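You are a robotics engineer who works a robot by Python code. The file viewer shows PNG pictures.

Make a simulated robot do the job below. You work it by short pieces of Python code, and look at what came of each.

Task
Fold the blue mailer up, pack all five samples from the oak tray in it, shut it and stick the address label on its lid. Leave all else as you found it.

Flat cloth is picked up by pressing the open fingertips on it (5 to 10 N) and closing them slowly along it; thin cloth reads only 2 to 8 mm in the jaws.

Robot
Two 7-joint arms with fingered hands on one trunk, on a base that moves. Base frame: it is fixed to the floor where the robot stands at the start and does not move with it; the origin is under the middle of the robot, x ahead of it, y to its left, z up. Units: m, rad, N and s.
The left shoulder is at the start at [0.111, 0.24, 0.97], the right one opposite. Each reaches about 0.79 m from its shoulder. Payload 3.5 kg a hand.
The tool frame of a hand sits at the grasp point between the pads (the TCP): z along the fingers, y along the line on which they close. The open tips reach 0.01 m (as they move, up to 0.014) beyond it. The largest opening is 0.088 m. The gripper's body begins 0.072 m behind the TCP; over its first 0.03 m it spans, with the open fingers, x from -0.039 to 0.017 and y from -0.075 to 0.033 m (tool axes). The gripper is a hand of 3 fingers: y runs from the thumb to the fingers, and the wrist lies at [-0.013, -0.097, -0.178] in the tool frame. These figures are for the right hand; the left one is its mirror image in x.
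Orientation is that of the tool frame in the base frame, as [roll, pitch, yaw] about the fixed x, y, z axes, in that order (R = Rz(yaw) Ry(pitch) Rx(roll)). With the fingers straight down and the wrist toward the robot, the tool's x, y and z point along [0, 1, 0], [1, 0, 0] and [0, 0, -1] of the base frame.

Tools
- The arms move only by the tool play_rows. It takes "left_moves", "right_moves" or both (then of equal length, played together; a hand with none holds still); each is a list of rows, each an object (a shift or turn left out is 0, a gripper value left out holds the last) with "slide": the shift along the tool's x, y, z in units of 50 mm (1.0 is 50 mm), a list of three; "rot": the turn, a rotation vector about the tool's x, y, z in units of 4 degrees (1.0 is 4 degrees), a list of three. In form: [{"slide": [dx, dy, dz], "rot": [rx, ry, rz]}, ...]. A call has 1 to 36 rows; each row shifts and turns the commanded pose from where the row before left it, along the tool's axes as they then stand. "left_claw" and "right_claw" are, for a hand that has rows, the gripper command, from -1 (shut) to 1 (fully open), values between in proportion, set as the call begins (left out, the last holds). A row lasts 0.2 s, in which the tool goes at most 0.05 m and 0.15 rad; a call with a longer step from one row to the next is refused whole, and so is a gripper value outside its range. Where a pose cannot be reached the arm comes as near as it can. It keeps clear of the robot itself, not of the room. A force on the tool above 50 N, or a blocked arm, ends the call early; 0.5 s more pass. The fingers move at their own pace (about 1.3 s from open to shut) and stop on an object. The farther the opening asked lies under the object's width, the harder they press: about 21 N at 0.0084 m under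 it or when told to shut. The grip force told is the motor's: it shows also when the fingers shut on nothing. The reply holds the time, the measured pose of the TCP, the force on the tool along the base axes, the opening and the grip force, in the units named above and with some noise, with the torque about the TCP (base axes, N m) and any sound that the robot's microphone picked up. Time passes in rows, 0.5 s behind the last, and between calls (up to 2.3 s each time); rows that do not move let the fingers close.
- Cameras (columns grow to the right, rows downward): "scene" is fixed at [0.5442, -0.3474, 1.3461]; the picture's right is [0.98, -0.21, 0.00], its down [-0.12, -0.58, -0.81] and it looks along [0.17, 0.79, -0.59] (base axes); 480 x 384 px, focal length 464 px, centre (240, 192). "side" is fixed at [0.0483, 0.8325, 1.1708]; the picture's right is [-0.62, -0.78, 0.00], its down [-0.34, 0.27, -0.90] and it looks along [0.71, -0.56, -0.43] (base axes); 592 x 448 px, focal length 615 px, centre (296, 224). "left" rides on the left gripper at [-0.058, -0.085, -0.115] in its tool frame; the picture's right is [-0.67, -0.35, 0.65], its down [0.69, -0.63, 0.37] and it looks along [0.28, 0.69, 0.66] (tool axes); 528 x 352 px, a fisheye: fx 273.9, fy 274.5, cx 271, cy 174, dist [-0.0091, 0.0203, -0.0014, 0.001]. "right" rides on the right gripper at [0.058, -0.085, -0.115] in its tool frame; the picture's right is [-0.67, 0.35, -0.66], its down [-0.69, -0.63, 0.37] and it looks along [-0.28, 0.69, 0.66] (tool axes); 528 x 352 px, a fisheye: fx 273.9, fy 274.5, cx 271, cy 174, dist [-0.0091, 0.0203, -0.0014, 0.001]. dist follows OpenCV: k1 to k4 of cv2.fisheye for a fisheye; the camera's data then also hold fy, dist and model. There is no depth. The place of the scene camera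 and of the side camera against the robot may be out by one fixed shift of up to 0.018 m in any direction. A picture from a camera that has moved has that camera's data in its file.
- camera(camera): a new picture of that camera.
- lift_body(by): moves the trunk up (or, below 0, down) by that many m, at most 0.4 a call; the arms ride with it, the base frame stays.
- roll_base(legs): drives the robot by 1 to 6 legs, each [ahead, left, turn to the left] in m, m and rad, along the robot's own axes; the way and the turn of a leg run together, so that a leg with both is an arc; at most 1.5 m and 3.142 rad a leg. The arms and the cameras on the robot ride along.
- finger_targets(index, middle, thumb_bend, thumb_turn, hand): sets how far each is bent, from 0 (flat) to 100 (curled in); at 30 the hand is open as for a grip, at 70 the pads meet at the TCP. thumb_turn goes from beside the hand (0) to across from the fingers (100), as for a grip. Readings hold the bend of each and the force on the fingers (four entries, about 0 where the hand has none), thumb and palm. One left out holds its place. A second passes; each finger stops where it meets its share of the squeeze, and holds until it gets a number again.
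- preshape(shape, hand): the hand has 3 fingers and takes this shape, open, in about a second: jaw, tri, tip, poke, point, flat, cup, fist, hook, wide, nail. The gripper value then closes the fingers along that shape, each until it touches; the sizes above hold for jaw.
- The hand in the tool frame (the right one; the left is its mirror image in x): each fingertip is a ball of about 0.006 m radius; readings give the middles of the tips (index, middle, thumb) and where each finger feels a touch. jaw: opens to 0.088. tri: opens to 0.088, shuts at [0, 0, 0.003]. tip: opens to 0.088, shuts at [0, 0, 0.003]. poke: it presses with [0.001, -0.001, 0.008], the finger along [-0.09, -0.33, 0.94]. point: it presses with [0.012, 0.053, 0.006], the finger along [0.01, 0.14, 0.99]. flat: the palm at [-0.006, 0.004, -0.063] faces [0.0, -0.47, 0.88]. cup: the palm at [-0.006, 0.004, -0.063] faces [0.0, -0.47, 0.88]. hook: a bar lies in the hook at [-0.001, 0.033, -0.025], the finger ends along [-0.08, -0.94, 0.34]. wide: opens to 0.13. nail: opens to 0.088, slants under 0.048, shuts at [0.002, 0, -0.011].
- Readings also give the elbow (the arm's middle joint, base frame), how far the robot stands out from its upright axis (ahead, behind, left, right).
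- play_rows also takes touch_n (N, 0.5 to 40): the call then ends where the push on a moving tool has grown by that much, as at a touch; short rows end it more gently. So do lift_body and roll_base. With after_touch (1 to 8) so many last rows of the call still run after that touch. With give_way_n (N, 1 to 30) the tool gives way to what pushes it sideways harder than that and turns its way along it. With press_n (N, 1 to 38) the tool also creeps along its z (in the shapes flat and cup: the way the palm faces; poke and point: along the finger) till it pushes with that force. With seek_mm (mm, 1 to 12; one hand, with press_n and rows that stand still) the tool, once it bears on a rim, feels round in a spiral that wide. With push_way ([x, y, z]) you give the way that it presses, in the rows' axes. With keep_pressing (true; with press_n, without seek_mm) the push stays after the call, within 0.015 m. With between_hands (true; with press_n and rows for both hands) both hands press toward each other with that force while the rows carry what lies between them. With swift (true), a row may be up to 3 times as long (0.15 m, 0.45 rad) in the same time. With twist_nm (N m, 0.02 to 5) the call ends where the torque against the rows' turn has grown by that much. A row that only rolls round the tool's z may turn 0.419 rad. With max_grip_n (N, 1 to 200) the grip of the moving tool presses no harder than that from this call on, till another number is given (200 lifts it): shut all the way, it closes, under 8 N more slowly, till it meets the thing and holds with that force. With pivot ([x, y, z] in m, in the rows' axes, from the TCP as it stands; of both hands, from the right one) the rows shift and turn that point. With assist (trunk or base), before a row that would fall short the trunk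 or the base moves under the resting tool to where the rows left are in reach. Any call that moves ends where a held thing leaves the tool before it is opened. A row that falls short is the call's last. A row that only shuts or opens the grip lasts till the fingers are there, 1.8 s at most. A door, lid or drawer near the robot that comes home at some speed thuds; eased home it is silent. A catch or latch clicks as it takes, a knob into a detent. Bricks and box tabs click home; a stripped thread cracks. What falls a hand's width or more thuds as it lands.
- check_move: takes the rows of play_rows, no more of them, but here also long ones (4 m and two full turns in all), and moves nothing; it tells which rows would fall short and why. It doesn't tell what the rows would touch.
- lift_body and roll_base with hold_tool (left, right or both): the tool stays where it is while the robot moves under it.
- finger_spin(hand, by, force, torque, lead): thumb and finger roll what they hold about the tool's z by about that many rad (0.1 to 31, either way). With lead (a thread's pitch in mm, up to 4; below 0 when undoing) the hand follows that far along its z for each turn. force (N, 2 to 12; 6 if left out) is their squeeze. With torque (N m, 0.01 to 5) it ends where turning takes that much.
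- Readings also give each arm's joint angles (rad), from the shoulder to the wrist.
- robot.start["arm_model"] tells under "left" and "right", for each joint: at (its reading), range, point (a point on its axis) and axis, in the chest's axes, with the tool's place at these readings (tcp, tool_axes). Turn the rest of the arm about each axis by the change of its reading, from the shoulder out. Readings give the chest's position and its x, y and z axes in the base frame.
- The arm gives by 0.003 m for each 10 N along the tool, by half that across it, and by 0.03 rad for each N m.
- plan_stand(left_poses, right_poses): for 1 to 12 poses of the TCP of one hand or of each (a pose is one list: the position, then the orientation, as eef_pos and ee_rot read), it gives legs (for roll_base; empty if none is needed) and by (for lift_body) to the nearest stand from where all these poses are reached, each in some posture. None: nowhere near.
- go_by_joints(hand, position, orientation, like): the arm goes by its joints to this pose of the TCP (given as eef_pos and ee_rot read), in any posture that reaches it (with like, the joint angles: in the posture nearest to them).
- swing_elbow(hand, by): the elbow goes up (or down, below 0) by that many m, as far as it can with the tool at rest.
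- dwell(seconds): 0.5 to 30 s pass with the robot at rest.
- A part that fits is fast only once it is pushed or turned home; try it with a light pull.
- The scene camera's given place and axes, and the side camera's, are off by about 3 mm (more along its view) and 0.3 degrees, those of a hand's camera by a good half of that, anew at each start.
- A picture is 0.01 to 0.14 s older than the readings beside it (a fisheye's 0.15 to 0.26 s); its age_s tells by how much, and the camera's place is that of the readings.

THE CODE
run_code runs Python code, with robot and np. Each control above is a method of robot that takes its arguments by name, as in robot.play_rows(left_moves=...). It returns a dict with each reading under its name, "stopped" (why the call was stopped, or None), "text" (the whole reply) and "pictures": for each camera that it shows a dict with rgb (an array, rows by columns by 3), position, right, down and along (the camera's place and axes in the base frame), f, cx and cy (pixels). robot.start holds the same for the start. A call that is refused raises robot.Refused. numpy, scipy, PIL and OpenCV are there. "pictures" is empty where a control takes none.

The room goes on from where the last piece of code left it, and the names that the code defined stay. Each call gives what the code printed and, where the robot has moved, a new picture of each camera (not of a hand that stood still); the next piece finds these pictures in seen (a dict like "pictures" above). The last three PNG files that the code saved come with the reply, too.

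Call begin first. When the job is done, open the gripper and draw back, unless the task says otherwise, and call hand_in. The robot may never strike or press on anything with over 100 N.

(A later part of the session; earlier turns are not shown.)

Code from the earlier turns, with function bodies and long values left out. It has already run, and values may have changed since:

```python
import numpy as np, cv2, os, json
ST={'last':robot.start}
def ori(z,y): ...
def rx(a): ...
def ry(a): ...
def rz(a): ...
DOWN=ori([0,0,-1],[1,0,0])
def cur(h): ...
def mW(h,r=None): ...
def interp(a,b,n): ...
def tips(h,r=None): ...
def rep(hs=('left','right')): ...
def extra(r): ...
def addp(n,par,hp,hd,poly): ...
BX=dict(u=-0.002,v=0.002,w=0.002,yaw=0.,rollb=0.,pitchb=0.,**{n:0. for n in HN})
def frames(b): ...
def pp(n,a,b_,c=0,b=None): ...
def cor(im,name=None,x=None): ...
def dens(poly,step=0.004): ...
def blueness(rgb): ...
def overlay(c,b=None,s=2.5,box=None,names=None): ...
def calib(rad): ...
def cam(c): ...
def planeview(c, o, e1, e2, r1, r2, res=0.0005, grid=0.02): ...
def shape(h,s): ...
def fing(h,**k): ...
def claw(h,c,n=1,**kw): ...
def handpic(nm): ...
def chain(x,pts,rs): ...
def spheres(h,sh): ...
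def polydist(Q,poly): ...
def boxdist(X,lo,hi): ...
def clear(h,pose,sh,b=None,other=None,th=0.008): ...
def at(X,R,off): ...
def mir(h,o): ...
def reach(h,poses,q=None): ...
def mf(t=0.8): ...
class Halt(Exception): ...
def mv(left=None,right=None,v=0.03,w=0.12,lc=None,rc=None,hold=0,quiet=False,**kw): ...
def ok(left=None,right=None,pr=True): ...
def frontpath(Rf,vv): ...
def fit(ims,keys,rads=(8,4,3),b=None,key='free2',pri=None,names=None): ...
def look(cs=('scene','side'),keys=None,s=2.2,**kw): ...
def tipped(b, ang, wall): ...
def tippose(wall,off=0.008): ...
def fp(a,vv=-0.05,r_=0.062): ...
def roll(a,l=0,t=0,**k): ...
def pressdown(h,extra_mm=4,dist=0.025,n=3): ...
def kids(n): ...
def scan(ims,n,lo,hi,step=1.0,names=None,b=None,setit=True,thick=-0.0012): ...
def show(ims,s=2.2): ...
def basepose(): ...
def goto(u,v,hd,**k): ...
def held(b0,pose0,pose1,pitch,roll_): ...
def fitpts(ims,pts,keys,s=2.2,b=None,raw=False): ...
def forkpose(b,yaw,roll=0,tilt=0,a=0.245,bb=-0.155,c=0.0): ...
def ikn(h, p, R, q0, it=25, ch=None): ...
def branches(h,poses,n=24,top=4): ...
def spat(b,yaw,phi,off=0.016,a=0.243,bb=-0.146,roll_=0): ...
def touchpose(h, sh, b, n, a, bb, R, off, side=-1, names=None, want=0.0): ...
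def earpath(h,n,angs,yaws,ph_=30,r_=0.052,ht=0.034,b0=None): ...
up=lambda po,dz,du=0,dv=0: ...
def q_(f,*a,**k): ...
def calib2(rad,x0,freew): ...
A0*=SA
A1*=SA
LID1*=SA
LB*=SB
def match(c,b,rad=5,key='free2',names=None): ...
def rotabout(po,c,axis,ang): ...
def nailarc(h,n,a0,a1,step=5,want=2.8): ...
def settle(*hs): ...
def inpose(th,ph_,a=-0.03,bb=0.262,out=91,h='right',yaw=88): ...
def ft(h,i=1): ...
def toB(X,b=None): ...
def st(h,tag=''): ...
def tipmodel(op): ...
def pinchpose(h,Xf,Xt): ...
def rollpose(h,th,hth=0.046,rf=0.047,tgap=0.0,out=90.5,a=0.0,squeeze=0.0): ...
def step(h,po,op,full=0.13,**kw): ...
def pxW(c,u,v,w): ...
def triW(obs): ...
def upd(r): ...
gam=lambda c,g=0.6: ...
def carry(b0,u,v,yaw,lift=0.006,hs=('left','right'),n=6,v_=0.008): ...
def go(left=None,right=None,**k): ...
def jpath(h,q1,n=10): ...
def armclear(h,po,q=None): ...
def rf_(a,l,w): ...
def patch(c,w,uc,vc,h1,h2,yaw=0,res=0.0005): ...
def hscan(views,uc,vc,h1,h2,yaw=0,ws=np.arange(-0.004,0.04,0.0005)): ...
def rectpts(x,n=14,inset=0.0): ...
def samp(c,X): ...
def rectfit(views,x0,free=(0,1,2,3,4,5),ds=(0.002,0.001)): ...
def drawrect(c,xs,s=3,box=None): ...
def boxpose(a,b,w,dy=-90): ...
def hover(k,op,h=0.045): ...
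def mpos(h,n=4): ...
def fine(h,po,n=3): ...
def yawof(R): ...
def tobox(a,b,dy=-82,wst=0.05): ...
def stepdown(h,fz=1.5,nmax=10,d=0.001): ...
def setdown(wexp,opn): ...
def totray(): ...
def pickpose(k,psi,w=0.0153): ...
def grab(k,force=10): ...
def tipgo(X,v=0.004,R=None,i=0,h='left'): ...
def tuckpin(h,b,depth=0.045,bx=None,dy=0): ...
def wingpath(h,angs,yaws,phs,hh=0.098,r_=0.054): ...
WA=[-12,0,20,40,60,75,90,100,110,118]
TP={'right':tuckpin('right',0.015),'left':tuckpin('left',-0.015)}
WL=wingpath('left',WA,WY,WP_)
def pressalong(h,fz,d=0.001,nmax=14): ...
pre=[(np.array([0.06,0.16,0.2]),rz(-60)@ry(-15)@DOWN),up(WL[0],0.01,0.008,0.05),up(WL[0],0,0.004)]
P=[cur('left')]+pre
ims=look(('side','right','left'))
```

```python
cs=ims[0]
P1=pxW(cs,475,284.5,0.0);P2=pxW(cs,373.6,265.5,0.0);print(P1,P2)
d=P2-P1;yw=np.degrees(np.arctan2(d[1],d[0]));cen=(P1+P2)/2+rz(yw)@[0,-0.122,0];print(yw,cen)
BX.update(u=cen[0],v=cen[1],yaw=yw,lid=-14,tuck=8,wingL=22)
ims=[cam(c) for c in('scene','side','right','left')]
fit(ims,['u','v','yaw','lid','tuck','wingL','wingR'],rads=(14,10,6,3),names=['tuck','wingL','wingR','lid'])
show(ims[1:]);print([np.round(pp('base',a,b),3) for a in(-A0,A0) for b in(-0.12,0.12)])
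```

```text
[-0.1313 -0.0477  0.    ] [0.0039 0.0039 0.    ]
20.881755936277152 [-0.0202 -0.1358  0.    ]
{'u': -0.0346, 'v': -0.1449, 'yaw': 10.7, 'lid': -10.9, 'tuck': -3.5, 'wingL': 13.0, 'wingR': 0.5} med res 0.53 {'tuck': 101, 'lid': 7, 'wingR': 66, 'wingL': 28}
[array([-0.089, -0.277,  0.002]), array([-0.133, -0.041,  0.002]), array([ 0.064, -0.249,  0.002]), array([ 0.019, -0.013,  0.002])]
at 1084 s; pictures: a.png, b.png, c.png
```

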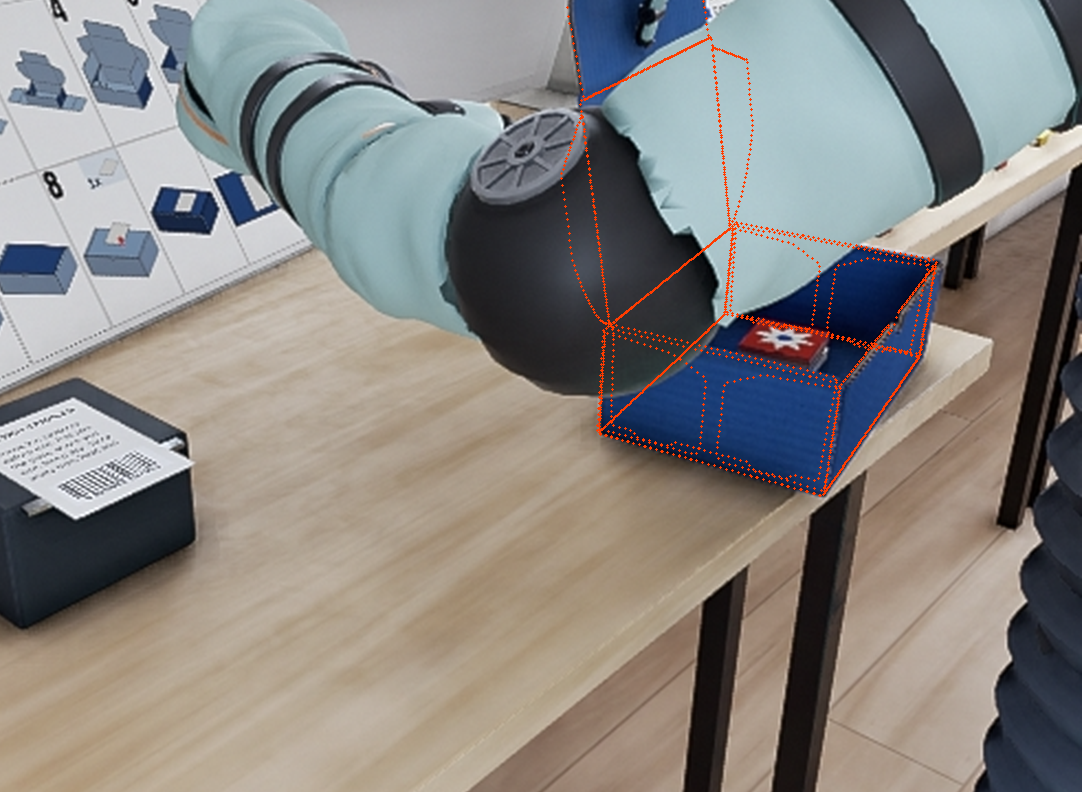

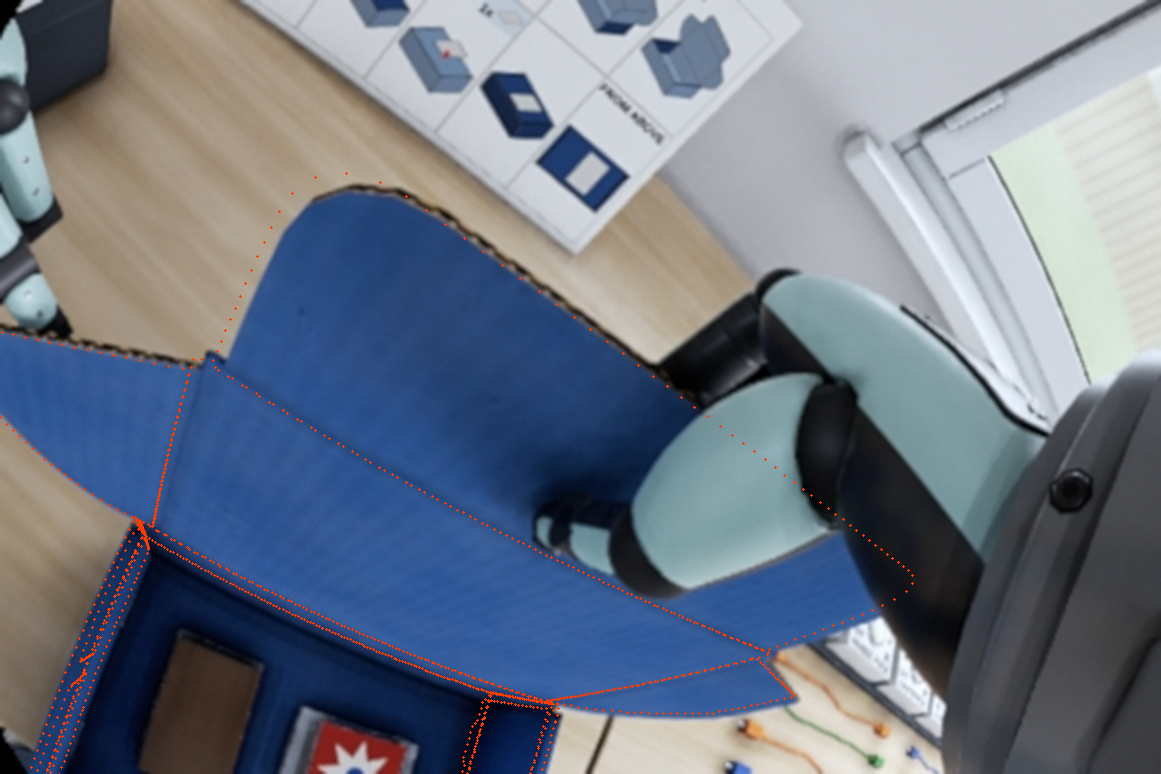

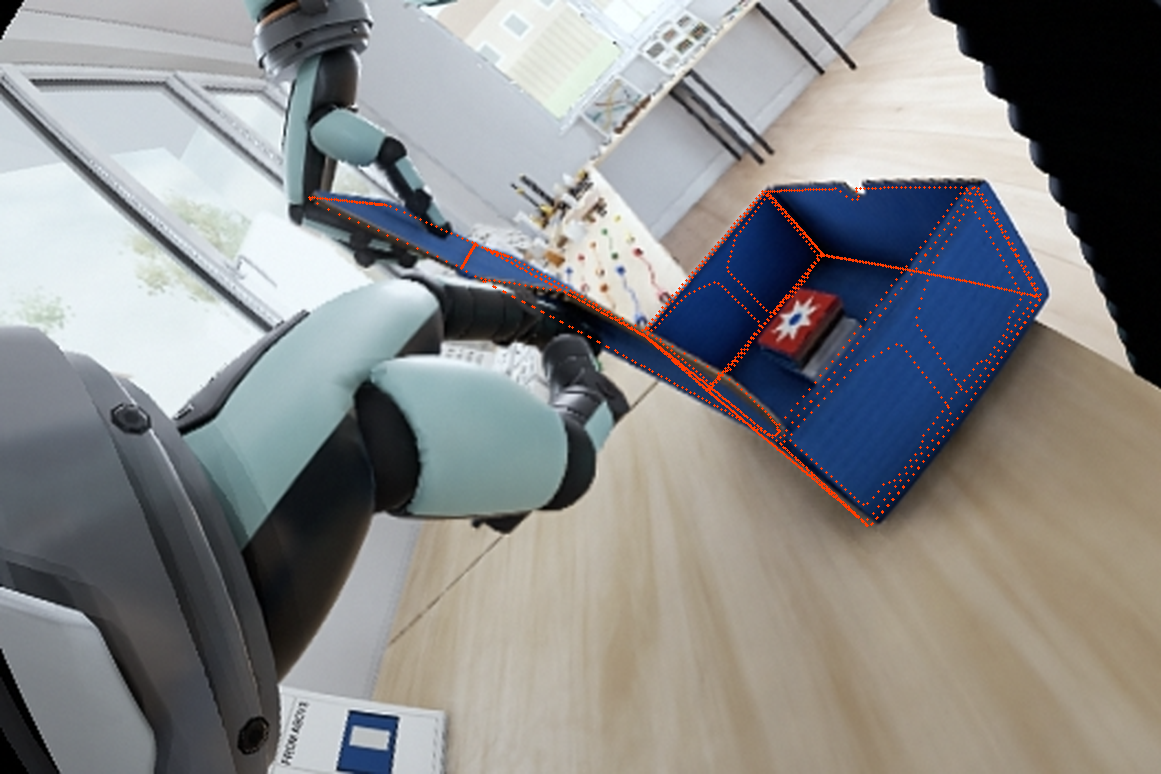

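```python
p,R=cur('left');go(left=[(p+[0.02,0.005,0],R),(p+[0.025,0.06,0.01],R)],v=0.006)
claw('right',-0.1,6);settle();go(right=[up(cur('right'),0.075,0.003)],v=0.012)
go(right=[(np.array([-0.02,-0.36,0.30]),rz(45)@DOWN)],left=[(np.array([-0.04,0.14,0.2]),rz(-60)@DOWN)],v=0.03)
shape('left','jaw')
ims=[cam(c) for c in('scene','side','right','left')]
fit(ims,['u','v','yaw','lid','tuck','wingL','wingR'],rads=(10,6,3),names=['tuck','wingL','wingR','lid'])
show([ims[0],ims[2],ims[3]])
```

```text
{'u': -0.0327, 'v': -0.1457, 'yaw': 10.6, 'lid': -6.0, 'tuck': -0.4, 'wingL': 5.5, 'wingR': 3.7} med res 0.58 {'tuck': 71, 'wingR': 114, 'lid': 7, 'wingL': 95}
at 1096 s; pictures: scene, right, left, side, a.png, b.png, c.png
```

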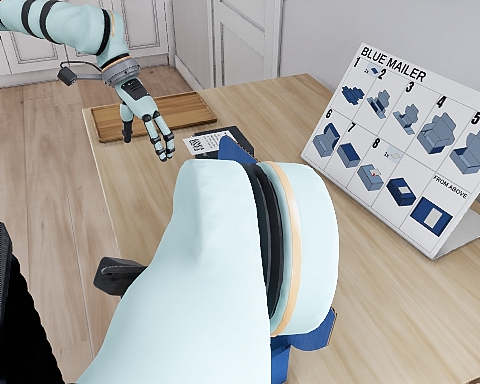

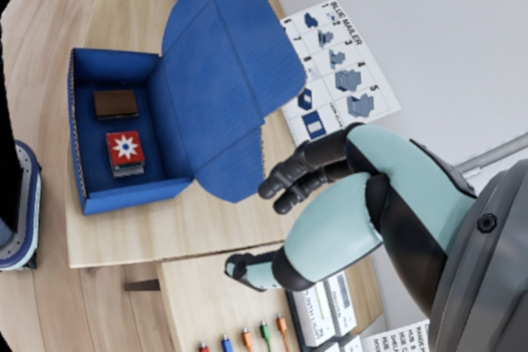

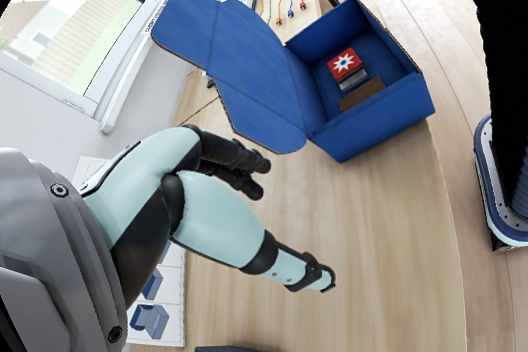

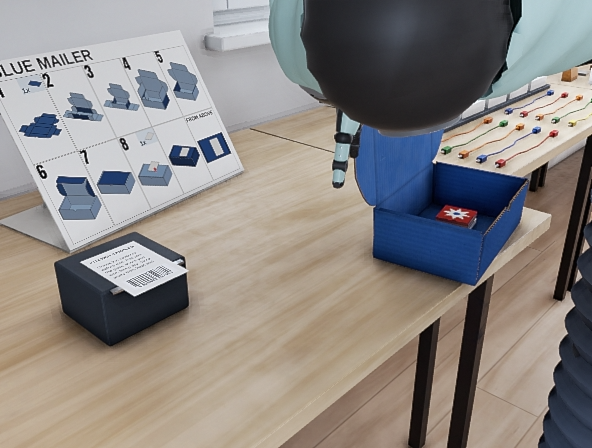

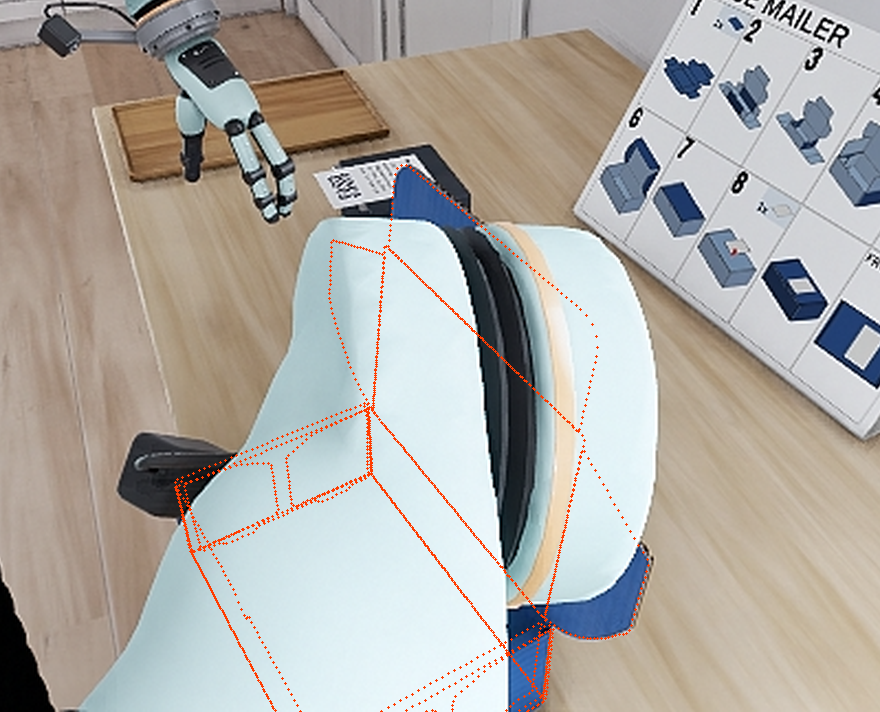

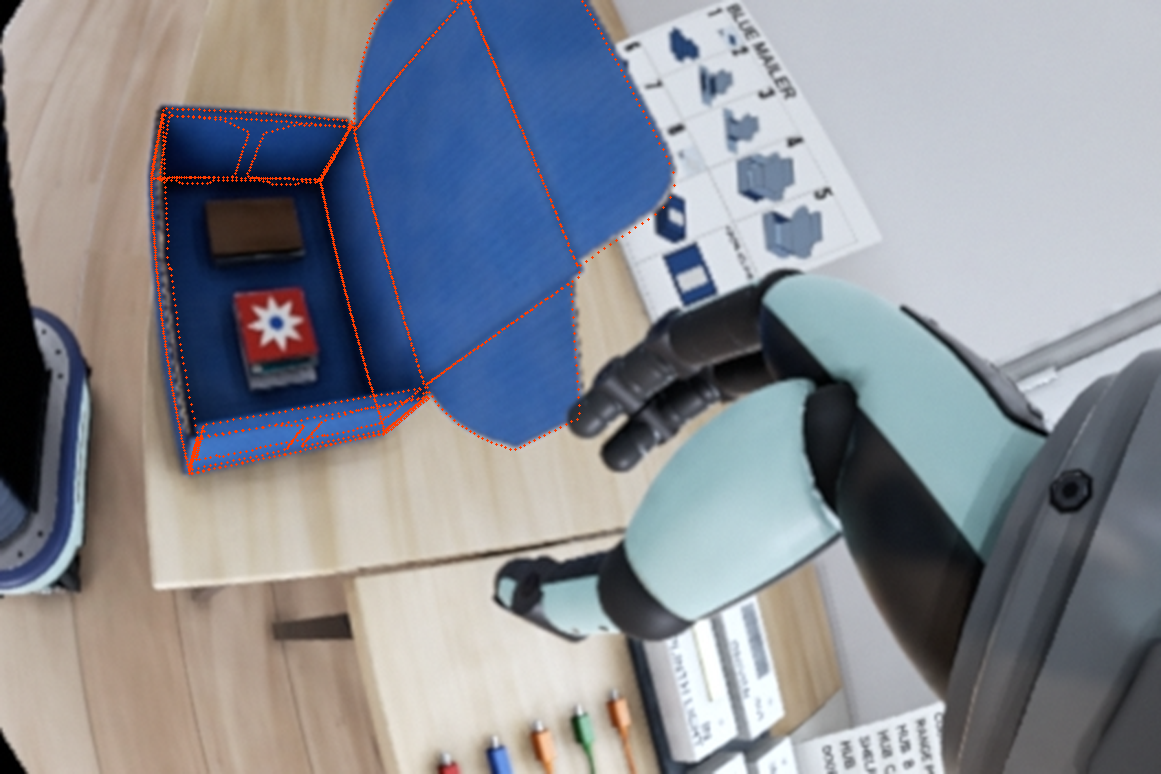

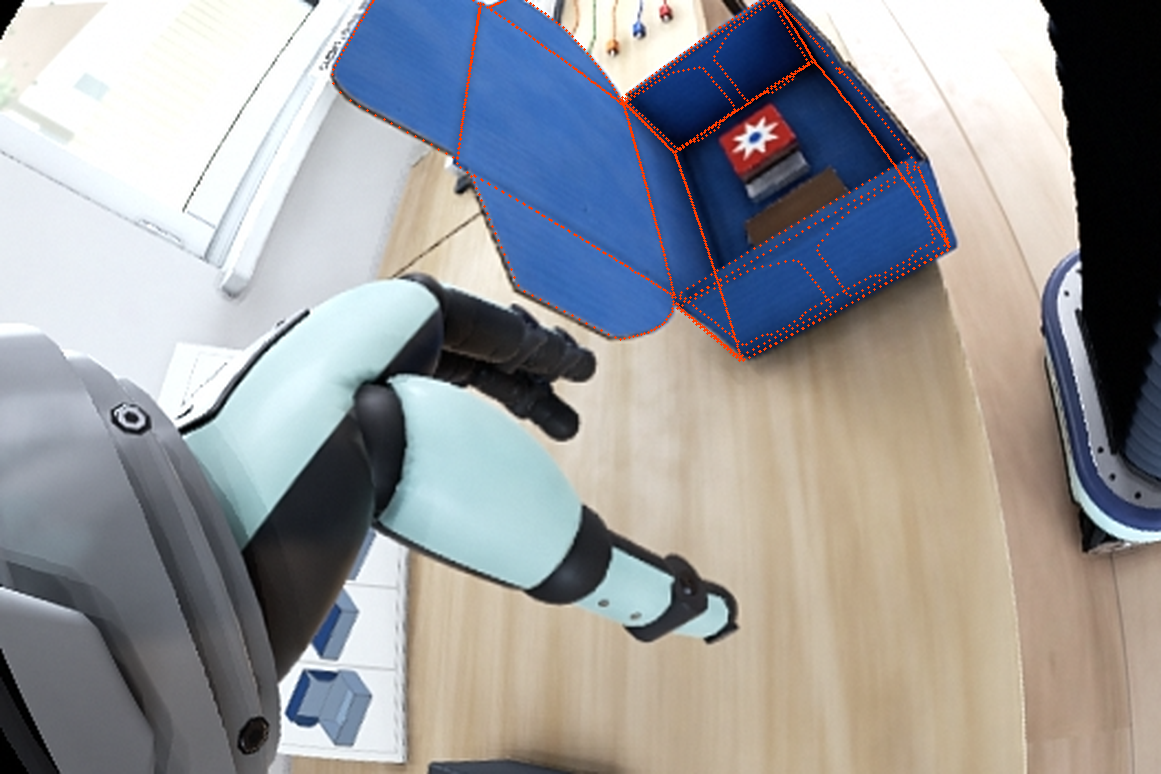

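```python
SP={h:(pp('base',0.008,s*0.117,0.056),rz(BX['yaw']-s*90)@DOWN) for h,s in(('left',1),('right',-1))}
for h in SP: print(clear(h,SP[h],-0.2,th=0.012),clear(h,up(SP[h],0.06),-0.2,th=0.02))
settle()
go(left=[up(SP['left'],0.065)],right=[up(SP['right'],0.065)],lc=-0.2,rc=-0.2,v=0.03)
settle();go(left=SP['left'],right=SP['right'],v=0.012)
for h in SP: st(h)
r=upd(robot.play_rows(left_moves=[{}]*6,right_moves=[{}]*6,left_claw=-1,right_claw=-1,max_grip_n=14))
for h in SP: st(h);print(ST['last'][h+'_grip_width'])
carry(BX,0.005,-0.085,0.0,lift=0.002,v_=0.006)
print(mf(0.5))
r=upd(robot.play_rows(left_moves=[{}]*5,right_moves=[{}]*5,left_claw=-0.2,right_claw=-0.2))
settle();go(left=[up(cur('left'),0.06),up(cur('left'),0.10,-0.03,0.12)],right=[up(cur('right'),0.06),up(cur('right'),0.10,-0.03,-0.12)],v=0.015)
ims=[cam(c) for c in('scene','side','right','left')]
fit(ims,['u','v','yaw','lid','tuck','wingL','wingR'],rads=(10,6,3),names=['tuck','wingL','wingR','lid'])
show([ims[0],ims[2],ims[3]])
```

```text
{'outL': ('thumb', 10.6), 'spL': ('thumb', 11.4), 'inL': ('index', 11.9)} {}
{'outR': ('thumb', 10.6), 'spR': ('thumb', 11.4), 'inR': ('index', 11.9)} {}
 tips(box) [[5.0, 95.0, 53.0], [20.0, 96.0, 54.0], [10.0, 143.0, 55.0]] F [ 0.14 -0.28 -0.31] ff [0.0, 0.0, 0.0, 0.1, 0.0, 0.0] bend [54.0, 54.0, 54.0, 100.0]
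 tips(box) [[2.0, -92.0, 54.0], [16.0, -92.0, 54.0], [7.0, -141.0, 56.0]] F [-0.32 -0.23  0.  ] ff [0.1, 0.0, 0.0, 0.0, 0.0, 0.1] bend [54.0, 54.0, 52.0, 100.0]
 tips(box) [[8.0, 112.0, 54.0], [18.0, 112.0, 55.0], [11.0, 129.0, 55.0]] F [-0.66 -1.92 -0.12] ff [13.0, 4.1, 0.0, 0.0, 14.8, 0.0] bend [65.0, 70.0, 67.0, 100.0]
0.0016
 tips(box) [[3.0, -107.0, 53.0], [16.0, -107.0, 53.0], [6.0, -124.0, 55.0]] F [-0.33  2.02 -0.29] ff [9.5, 4.5, 0.1, 0.1, 11.6, 0.0] bend [67.0, 67.0, 68.0, 100.0]
0.005
  l p [0.0146 0.033  0.0593] err [1.6 1.  1.3] rot err 0.4 F [1.3 0.7 2. ] w 0.0007 gf 13.5 ff [13.5, 2.4, 0.0, 0.0, 16.0, 0.0]
  r p [ 0.0133 -0.2017  0.0578] err [ 0.3  0.3 -0.2] rot err 0.4 F [-0.1  0.4  0.3] w 0.004 gf 14.0 ff [9.0, 4.5, 0.0, 0.0, 12.9, 0.0]
{'left': array([0.27, 0.27, 1.35]), 'right': array([0.83, 0.69, 0.05])}
{'u': 0.0031, 'v': -0.0838, 'yaw': -0.4, 'lid': -5.7, 'tuck': -0.6, 'wingL': 5.3, 'wingR': 0.6} med res 0.41 {'tuck': 185, 'lid': 8, 'wingR': 64, 'wingL': 75}
at 1117 s; pictures: scene, right, left, side, a.png, b.png, c.png
```

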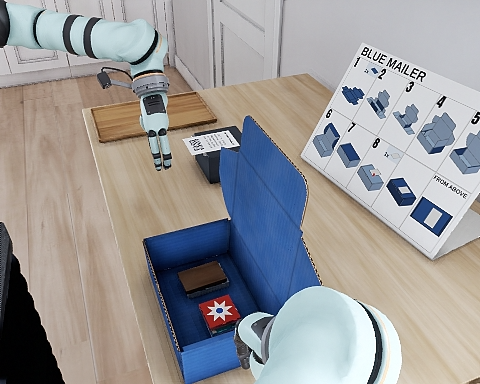

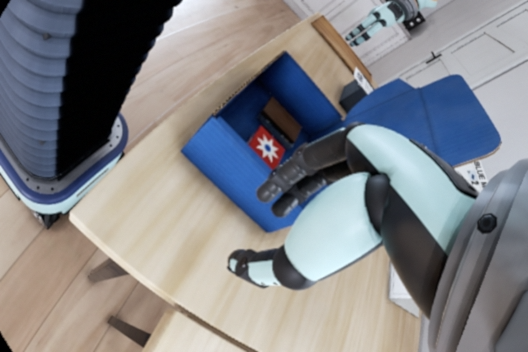

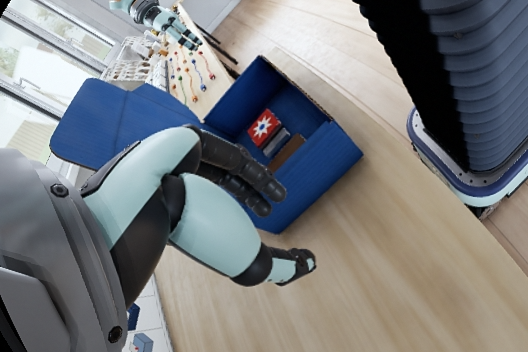

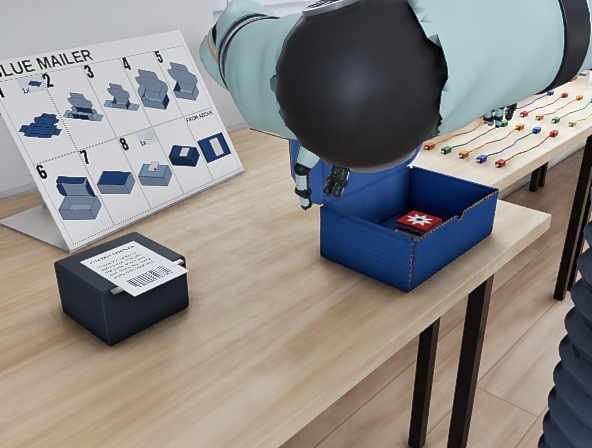

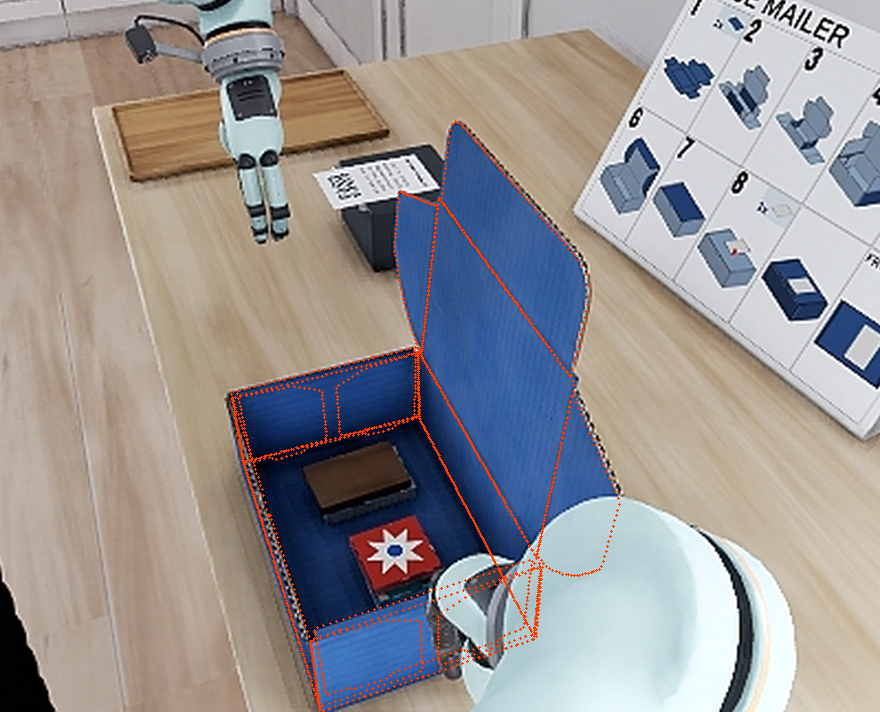

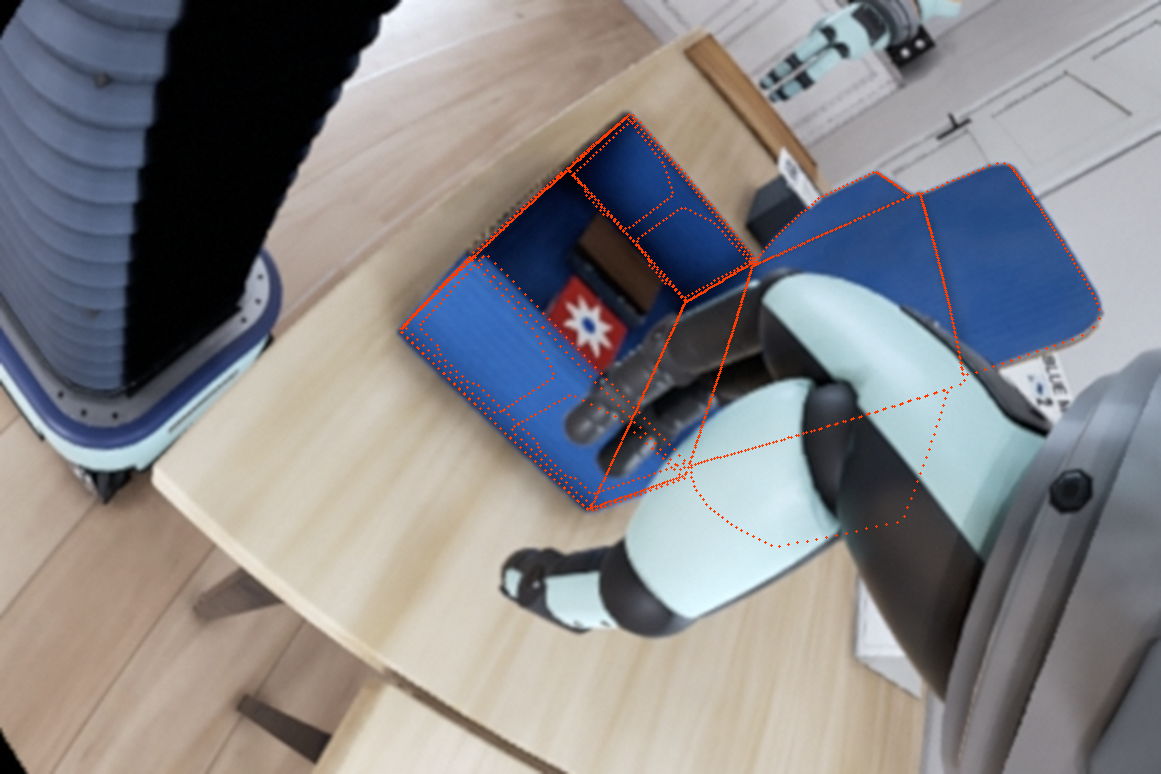

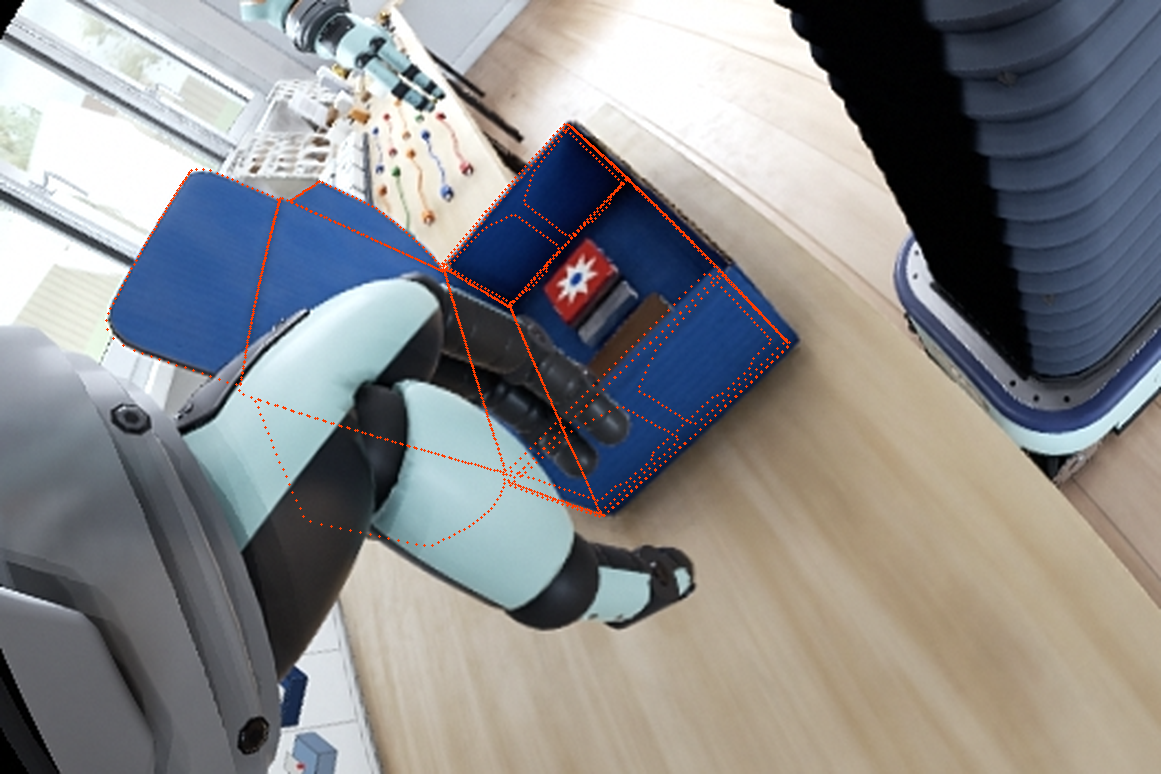

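```python
goto(-0.46,-0.084,0,hold_tool='both')
SG={'left':1,'right':-1}
def tuckside(h,th,lead=0,lam=-4,r_=0.05,bb=0.083,tilt=25,b0=None):
    s=SG[h];b=dict(b0 or BX,lid=lam,tuck=th);Rt=frames(dict(b,tuck=th+lead))['tuck'][0]
    z=-s*Rt[:,1]*np.cos(np.radians(tilt))-Rt[:,0]*np.sin(np.radians(tilt));R=ori(z,-Rt[:,2])
    return (pp('tuck',LID1+r_,s*bb,-0.0012,b)-0.003*R[:,2],R),b
def wingside(h,th,hand,lam=-4,r_=0.048,hh=0.092,tilt=10,tuck=65,b0=None):
    s=SG[h];n='wingL' if s>0 else 'wingR';b=dict(b0 or BX,lid=lam,tuck=tuck,wingL=th,wingR=th);Rt=frames(dict(b,**{n:hand}))[n][0]
    z=-s*Rt[:,1]*np.cos(np.radians(tilt))-Rt[:,0]*np.sin(np.radians(tilt));R=ori(z,-Rt[:,2])
    return (pp(n,A1+hh,s*(LB+r_),-0.0012,b)-0.003*R[:,2],R),b
for h in SG:
    L_=[tuckside(h,t)[0] for t in(0,25,50,75,100)]
    print(h,'tuck');branches(h,L_,top=2);reach(h,[cur(h)]+L_)
    for t in(0,50,100):
        po,b=tuckside(h,t);print(t,po[0],clear(h,po,-1,b,th=0.02))
    L_=[wingside(h,t,k)[0] for t,k in((0,0),(30,30),(60,50),(95,62))]
    print(h,'wing');reach(h,[tuckside(h,0)[0]]+L_)
    for t,k in((0,0),(30,30),(60,50),(95,62)):
        po,b=wingside(h,t,k);o='left' if h=='right' else 'right';print(t,po[0],clear(h,po,-1,b,th=0.02,other=(wingside(o,t,k)[0],-1)))
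```

```text
base at [-0.4636 -0.086 ] heading -0.2 None []
left tuck
  score 0.68 [ 0.91  0.98 -0.86  1.72  1.55 -0.47  1.26] -> [ 0.61  0.59 -0.81  1.18 -0.14  1.43  0.16] err 0.0000 elbow w 0.24 minq6 0.07
  score 0.68 [ 1.37  1.13 -1.54  1.73  0.74  0.01  2.14] -> [ 0.5   0.45 -0.51  1.17 -0.47  1.41  0.36] err 0.0000 elbow w 0.21 minq6 0.01
    [ 0.71  1.08 -0.67  1.69  2.18 -1.44 -0.66] e 0.0003 elbow [-0.25  0.39  0.35]
    [ 1.25  1.12 -1.37  1.73  1.65 -0.11  1.22] e 0.0001 elbow [-0.19  0.36  0.44]
    [ 0.66  0.92 -0.72  1.83  1.08 -0.16  1.07] e 0.0001 elbow [-0.25  0.36  0.31]
    [ 0.57  0.87 -0.78  1.77  0.73  0.33  0.75] e 0.0000 elbow [-0.27  0.36  0.28]
    [ 0.56  0.77 -0.84  1.55  0.32  0.86  0.47] e 0.0000 elbow [-0.27  0.33  0.26]
    [ 0.62  0.6  -0.84  1.18 -0.1   1.44  0.13] e 0.0000 elbow [-0.24  0.29  0.24]
0 [0.0981 0.0013 0.2785] {'tuck': ('thumb', -0.6)}
50 [0.0572 0.0016 0.2642] {'tuck': ('thumb', -0.6)}
100 [0.0419 0.0017 0.2236] {'tuck': ('thumb', -0.6)}
left wing
    [ 1.22  1.11 -1.33  1.73  1.64 -0.13  1.22] e 0.0003 elbow [-0.19  0.36  0.43]
    [ 0.49  0.71 -0.46  1.36  2.38 -0.7   0.22] e 0.0000 elbow [-0.28  0.33  0.25]
    [ 0.62  1.03 -1.09  1.87  2.21  0.65  0.06] e 0.0002 elbow [-0.27  0.38  0.31]
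    [ 0.6   0.86 -1.13  2.01  2.14  1.35 -0.4 ] e 0.0001 elbow [-0.27  0.35  0.27]
    [ 0.59  0.63 -1.12  1.97  1.94  1.74 -0.67] e 0.0000 elbow [-0.26  0.29  0.23]
0 [0.0904 0.0777 0.1706] {'wingL': ('thumb', -0.6)}
30 [0.0648 0.0716 0.1726] {'wingL': ('thumb', -0.6)}
60 [0.0459 0.054  0.174 ] {'wingL': ('thumb', -0.7)}
95 [0.0385 0.0255 0.1746] {'wingL': ('thumb', -5.6)}
right tuck
  score 0.66 [ 1.11  1.09 -1.17  1.75  1.44 -0.24  1.41] -> [ 0.53  0.5  -0.62  1.19 -0.33  1.38  0.28] err 0.0000 elbow w 0.22 minq6 0.01
  score 0.66 [ 0.7   0.75 -0.48  1.73 -2.11  0.82 -2.3 ] -> [ 0.71  0.68 -1.07  1.2  -2.17 -1.48 -2.32] err 0.0000 elbow w 0.26 minq6 0.02
    [ 0.62  0.98 -0.49  1.7   2.12 -1.6  -0.57] e 0.0001 elbow [-0.26 -0.55  0.32]
    [ 0.87  0.96 -0.8   1.74  1.48 -0.51  1.33] e 0.0000 elbow [-0.21 -0.53  0.35]
    [ 0.64  0.9  -0.69  1.85  0.96 -0.2   1.18] e 0.0001 elbow [-0.25 -0.53  0.3 ]
    [ 0.51  0.82 -0.7   1.79  0.59  0.26  0.87] e 0.0000 elbow [-0.28 -0.52  0.26]
    [ 0.5   0.72 -0.74  1.57  0.21  0.8   0.55] e 0.0000 elbow [-0.28 -0.5   0.24]
    [ 0.57  0.56 -0.75  1.2  -0.18  1.39  0.19] e 0.0000 elbow [-0.25 -0.45  0.23]
0 [ 0.0971 -0.1701  0.2785] {'tuck': ('thumb', -0.6)}
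50 [ 0.0562 -0.1699  0.2642] {'tuck': ('thumb', -0.6)}
100 [ 0.0408 -0.1698  0.2236] {'tuck': ('thumb', -0.6)}
right wing
    [ 0.87  0.96 -0.8   1.74  1.48 -0.52  1.32] e 0.0000 elbow [-0.21 -0.53  0.35]
    [ 0.47  0.7  -0.43  1.39  2.31 -0.69  0.26] e 0.0000 elbow [-0.28 -0.5   0.24]
    [ 0.63  1.03 -1.12  1.89  2.21  0.7   0.04] e 0.0000 elbow [-0.27 -0.55  0.32]
    [ 0.61  0.85 -1.15  2.01  2.13  1.39 -0.41] e 0.0001 elbow [-0.26 -0.52  0.27]
    [ 0.6   0.62 -1.14  1.97  1.92  1.78 -0.69] e 0.0000 elbow [-0.26 -0.46  0.23]
0 [ 0.0884 -0.2464  0.1706] {'wingR': ('thumb', -0.6)}
30 [ 0.0628 -0.24    0.1726] {'wingR': ('thumb', -0.6)}
60 [ 0.0442 -0.2221  0.174 ] {'wingR': ('thumb', -0.7)}
95 [ 0.0371 -0.1935  0.1746] {'wingR': ('thumb', -5.6)}
at 1119 s; pictures: scene, side
```

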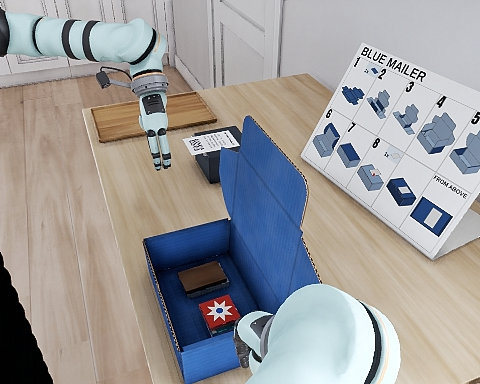

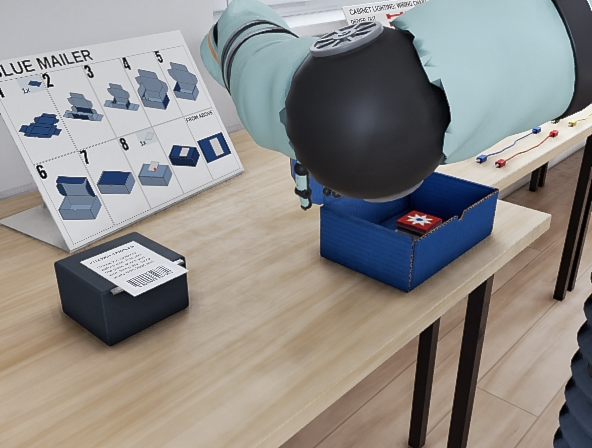

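```python
def back(po,d): return (po[0]-d*po[1][:,2],po[1])
T0={h:tuckside(h,0,lam=BX['lid'])[0] for h in SG}
AP={h:[(pp('base',0.0,SG[h]*0.24,0.27),interp(cur(h),T0[h],2)[0][1]),back(T0[h],0.06)] for h in SG}
for h in SG:
    P=[cur(h)]+AP[h];print([clear(h,p,-0.2,th=0.015) for a,b in zip(P,P[1:]) for p in interp(a,b,4)])
TH_=[10,20,30,40,50,60,70,80,90,97]
TPth={h:[tuckside(h,t)[0] for t in TH_] for h in SG}
print(ok(**{h:AP[h]+[T0[h]]+TPth[h] for h in SG}))
go(**AP,v=0.025,w=0.1,lc=-0.2,rc=-0.2);settle()
go(**{h:back(T0[h],0.035) for h in SG},v=0.012)
for h in SG: rep([h]);print(ST['last'][h+'_joint angles'])
ims=[cam(c) for c in('scene','side','right','left')]
show([ims[0],ims[2],ims[3]])
```

```text
[{}, {}, {}, {}, {}, {}, {}, {}]
[{}, {}, {}, {}, {}, {}, {}, {}]
True
  l p [0.1049 0.0325 0.2937] err [-0.8 -0.5  1.1] rot err 0.4 F [ 0.6  0.4 -1. ] w 0.035 gf 0.0 ff [0.0, 0.0, 0.0, 0.0, 0.0, 0.0]
[1.087, 1.154, -1.1, 1.721, 1.93, -0.333, 1.002]
  r p [ 0.1022 -0.202   0.2934] err [-2.1 -0.1  0.8] rot err 0.3 F [-0.9 -0.4  0.2] w 0.034 gf 0.1 ff [0.0, 0.0, 0.0, 0.1, 0.0, 0.0]
[0.867, 1.045, -0.764, 1.744, 1.686, -0.557, 1.204]
at 1125 s; pictures: scene, right, left, side, a.png, b.png, c.png
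```

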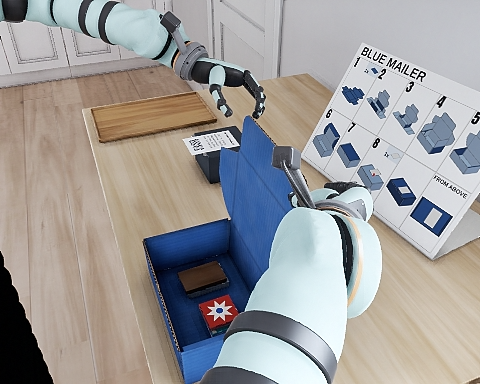

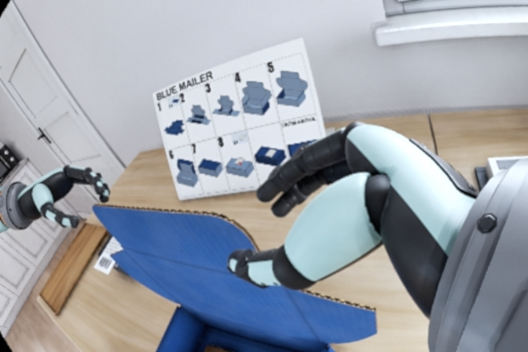

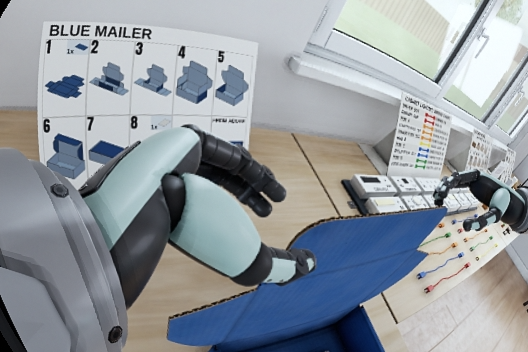

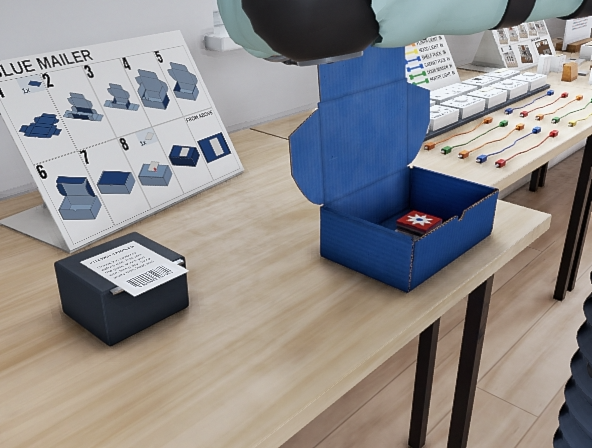

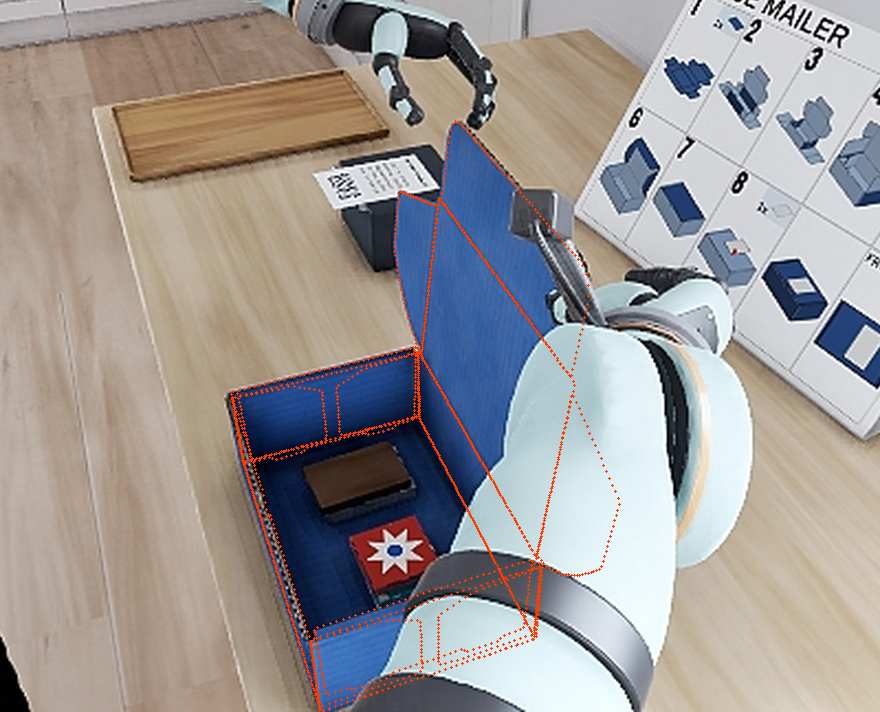

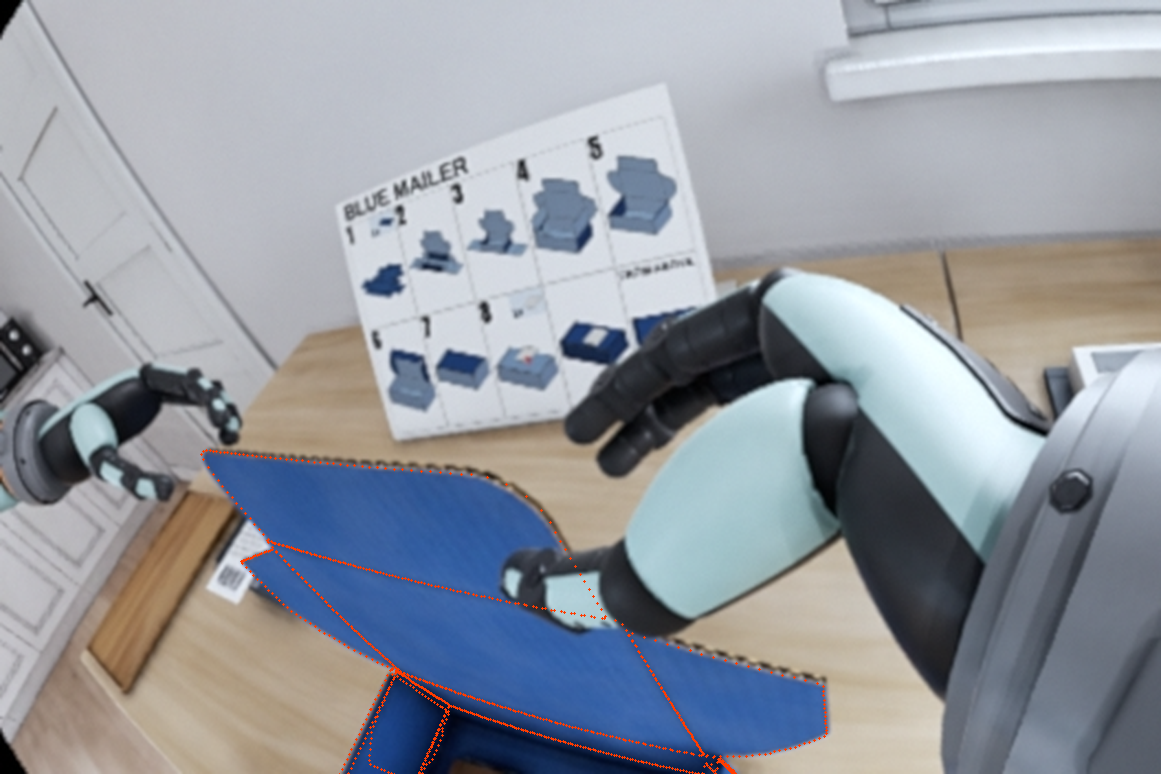

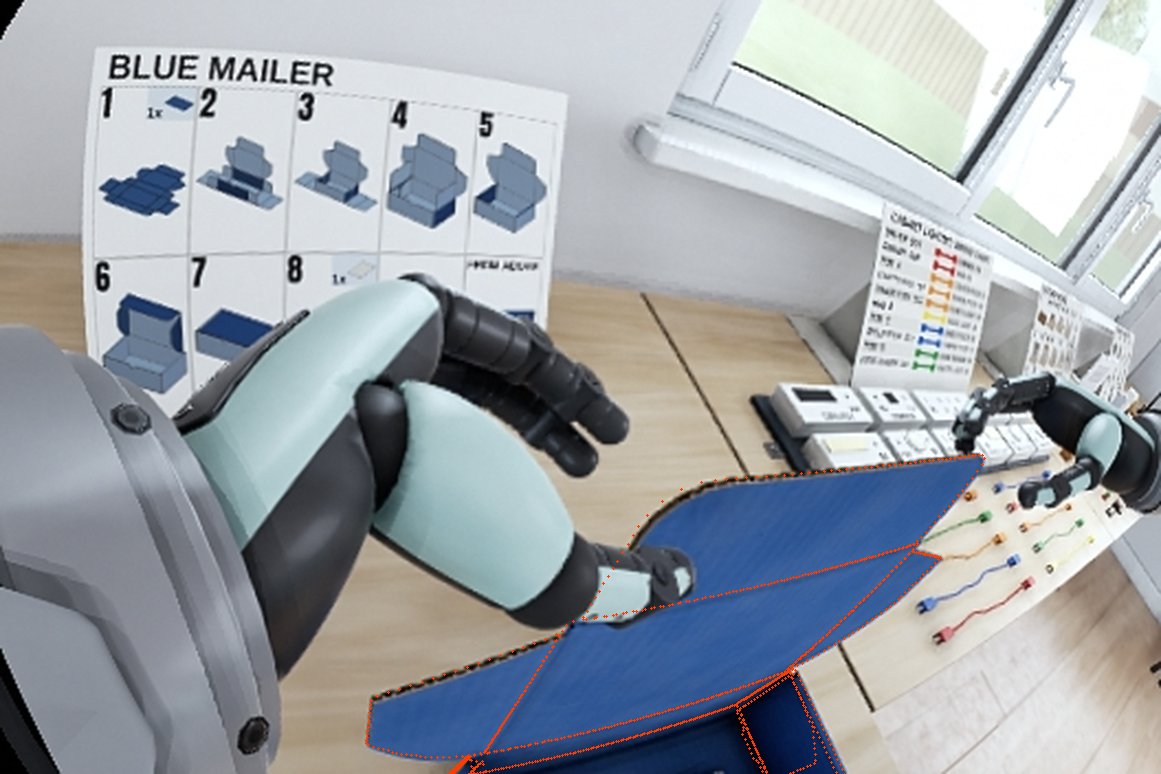

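```python
def both(c,n=6,**k):
    r=upd(robot.play_rows(left_moves=[{}]*n,right_moves=[{}]*n,left_claw=c,right_claw=c,**k))
    if extra(r): print(extra(r))
def quickfit(keys,cs=('scene','side','right','left'),names=['tuck','wingL','wingR','lid'],rads=(10,6,3)):
    ims=[cam(c) for c in cs];fit(ims,keys,rads=rads,names=names);return ims
def two(pl,pr,**k):
    for i in range(3):
        try: return go(left=pl,right=pr,**k)
        except Halt as e:
            print('halt',e)
            if 'held thing' not in str(e): raise
go(**T0,v=0.008);both(-1,max_grip_n=200);print(mf(0.5),[ST['last'][h+'_finger forces'] for h in SG])
for t in(8,16,24,32,40):
    two(*[tuckside(h,t,lead=3)[0] for h in SG],v=0.003,w=0.04);f=mf(0.5);print(t,f,'sum',f['left']+f['right'])
    if max(np.linalg.norm(f[h]) for h in SG)>13 or abs((f['left']+f['right'])[0])>3: break
BX.update(tuck=t-5,lid=-2)
ims=quickfit(['u','v','yaw','lid','tuck']);show(ims[1:])
```

```text
{'left': array([-0.  ,  1.14, -0.1 ]), 'right': array([ 0.55, -0.98,  0.16])} [[10.3, 9.1, 0.1, 0.1, 19.3, 0.0], [14.5, 7.6, 0.0, 0.0, 22.0, 0.1]]
8 {'left': array([ 0.66,  3.12, -0.19]), 'right': array([-0.89, -2.95, -0.81])} sum [-0.23  0.17 -1.  ]
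16 {'left': array([1.03, 4.75, 1.42]), 'right': array([-0.86, -3.87,  1.08])} sum [0.17 0.88 2.5 ]
24 {'left': array([-0.08,  4.05,  1.49]), 'right': array([-0.6 , -2.85,  2.06])} sum [-0.68  1.2   3.55]
32 {'left': array([-1.31,  3.21,  5.88]), 'right': array([ 0.2 , -3.45,  3.94])} sum [-1.11 -0.24  9.82]
40 {'left': array([-1.23,  4.88,  5.49]), 'right': array([-0.03, -2.32,  7.87])} sum [-1.26  2.56 13.36]
{'u': 0.002, 'v': -0.0831, 'yaw': -1.3, 'lid': 1.3, 'tuck': 22.6} med res 0.46 {'tuck': 147, 'lid': 7, 'wingR': 126, 'wingL': 104}
at 1140 s; pictures: scene, right, left, side, a.png, b.png, c.png
```

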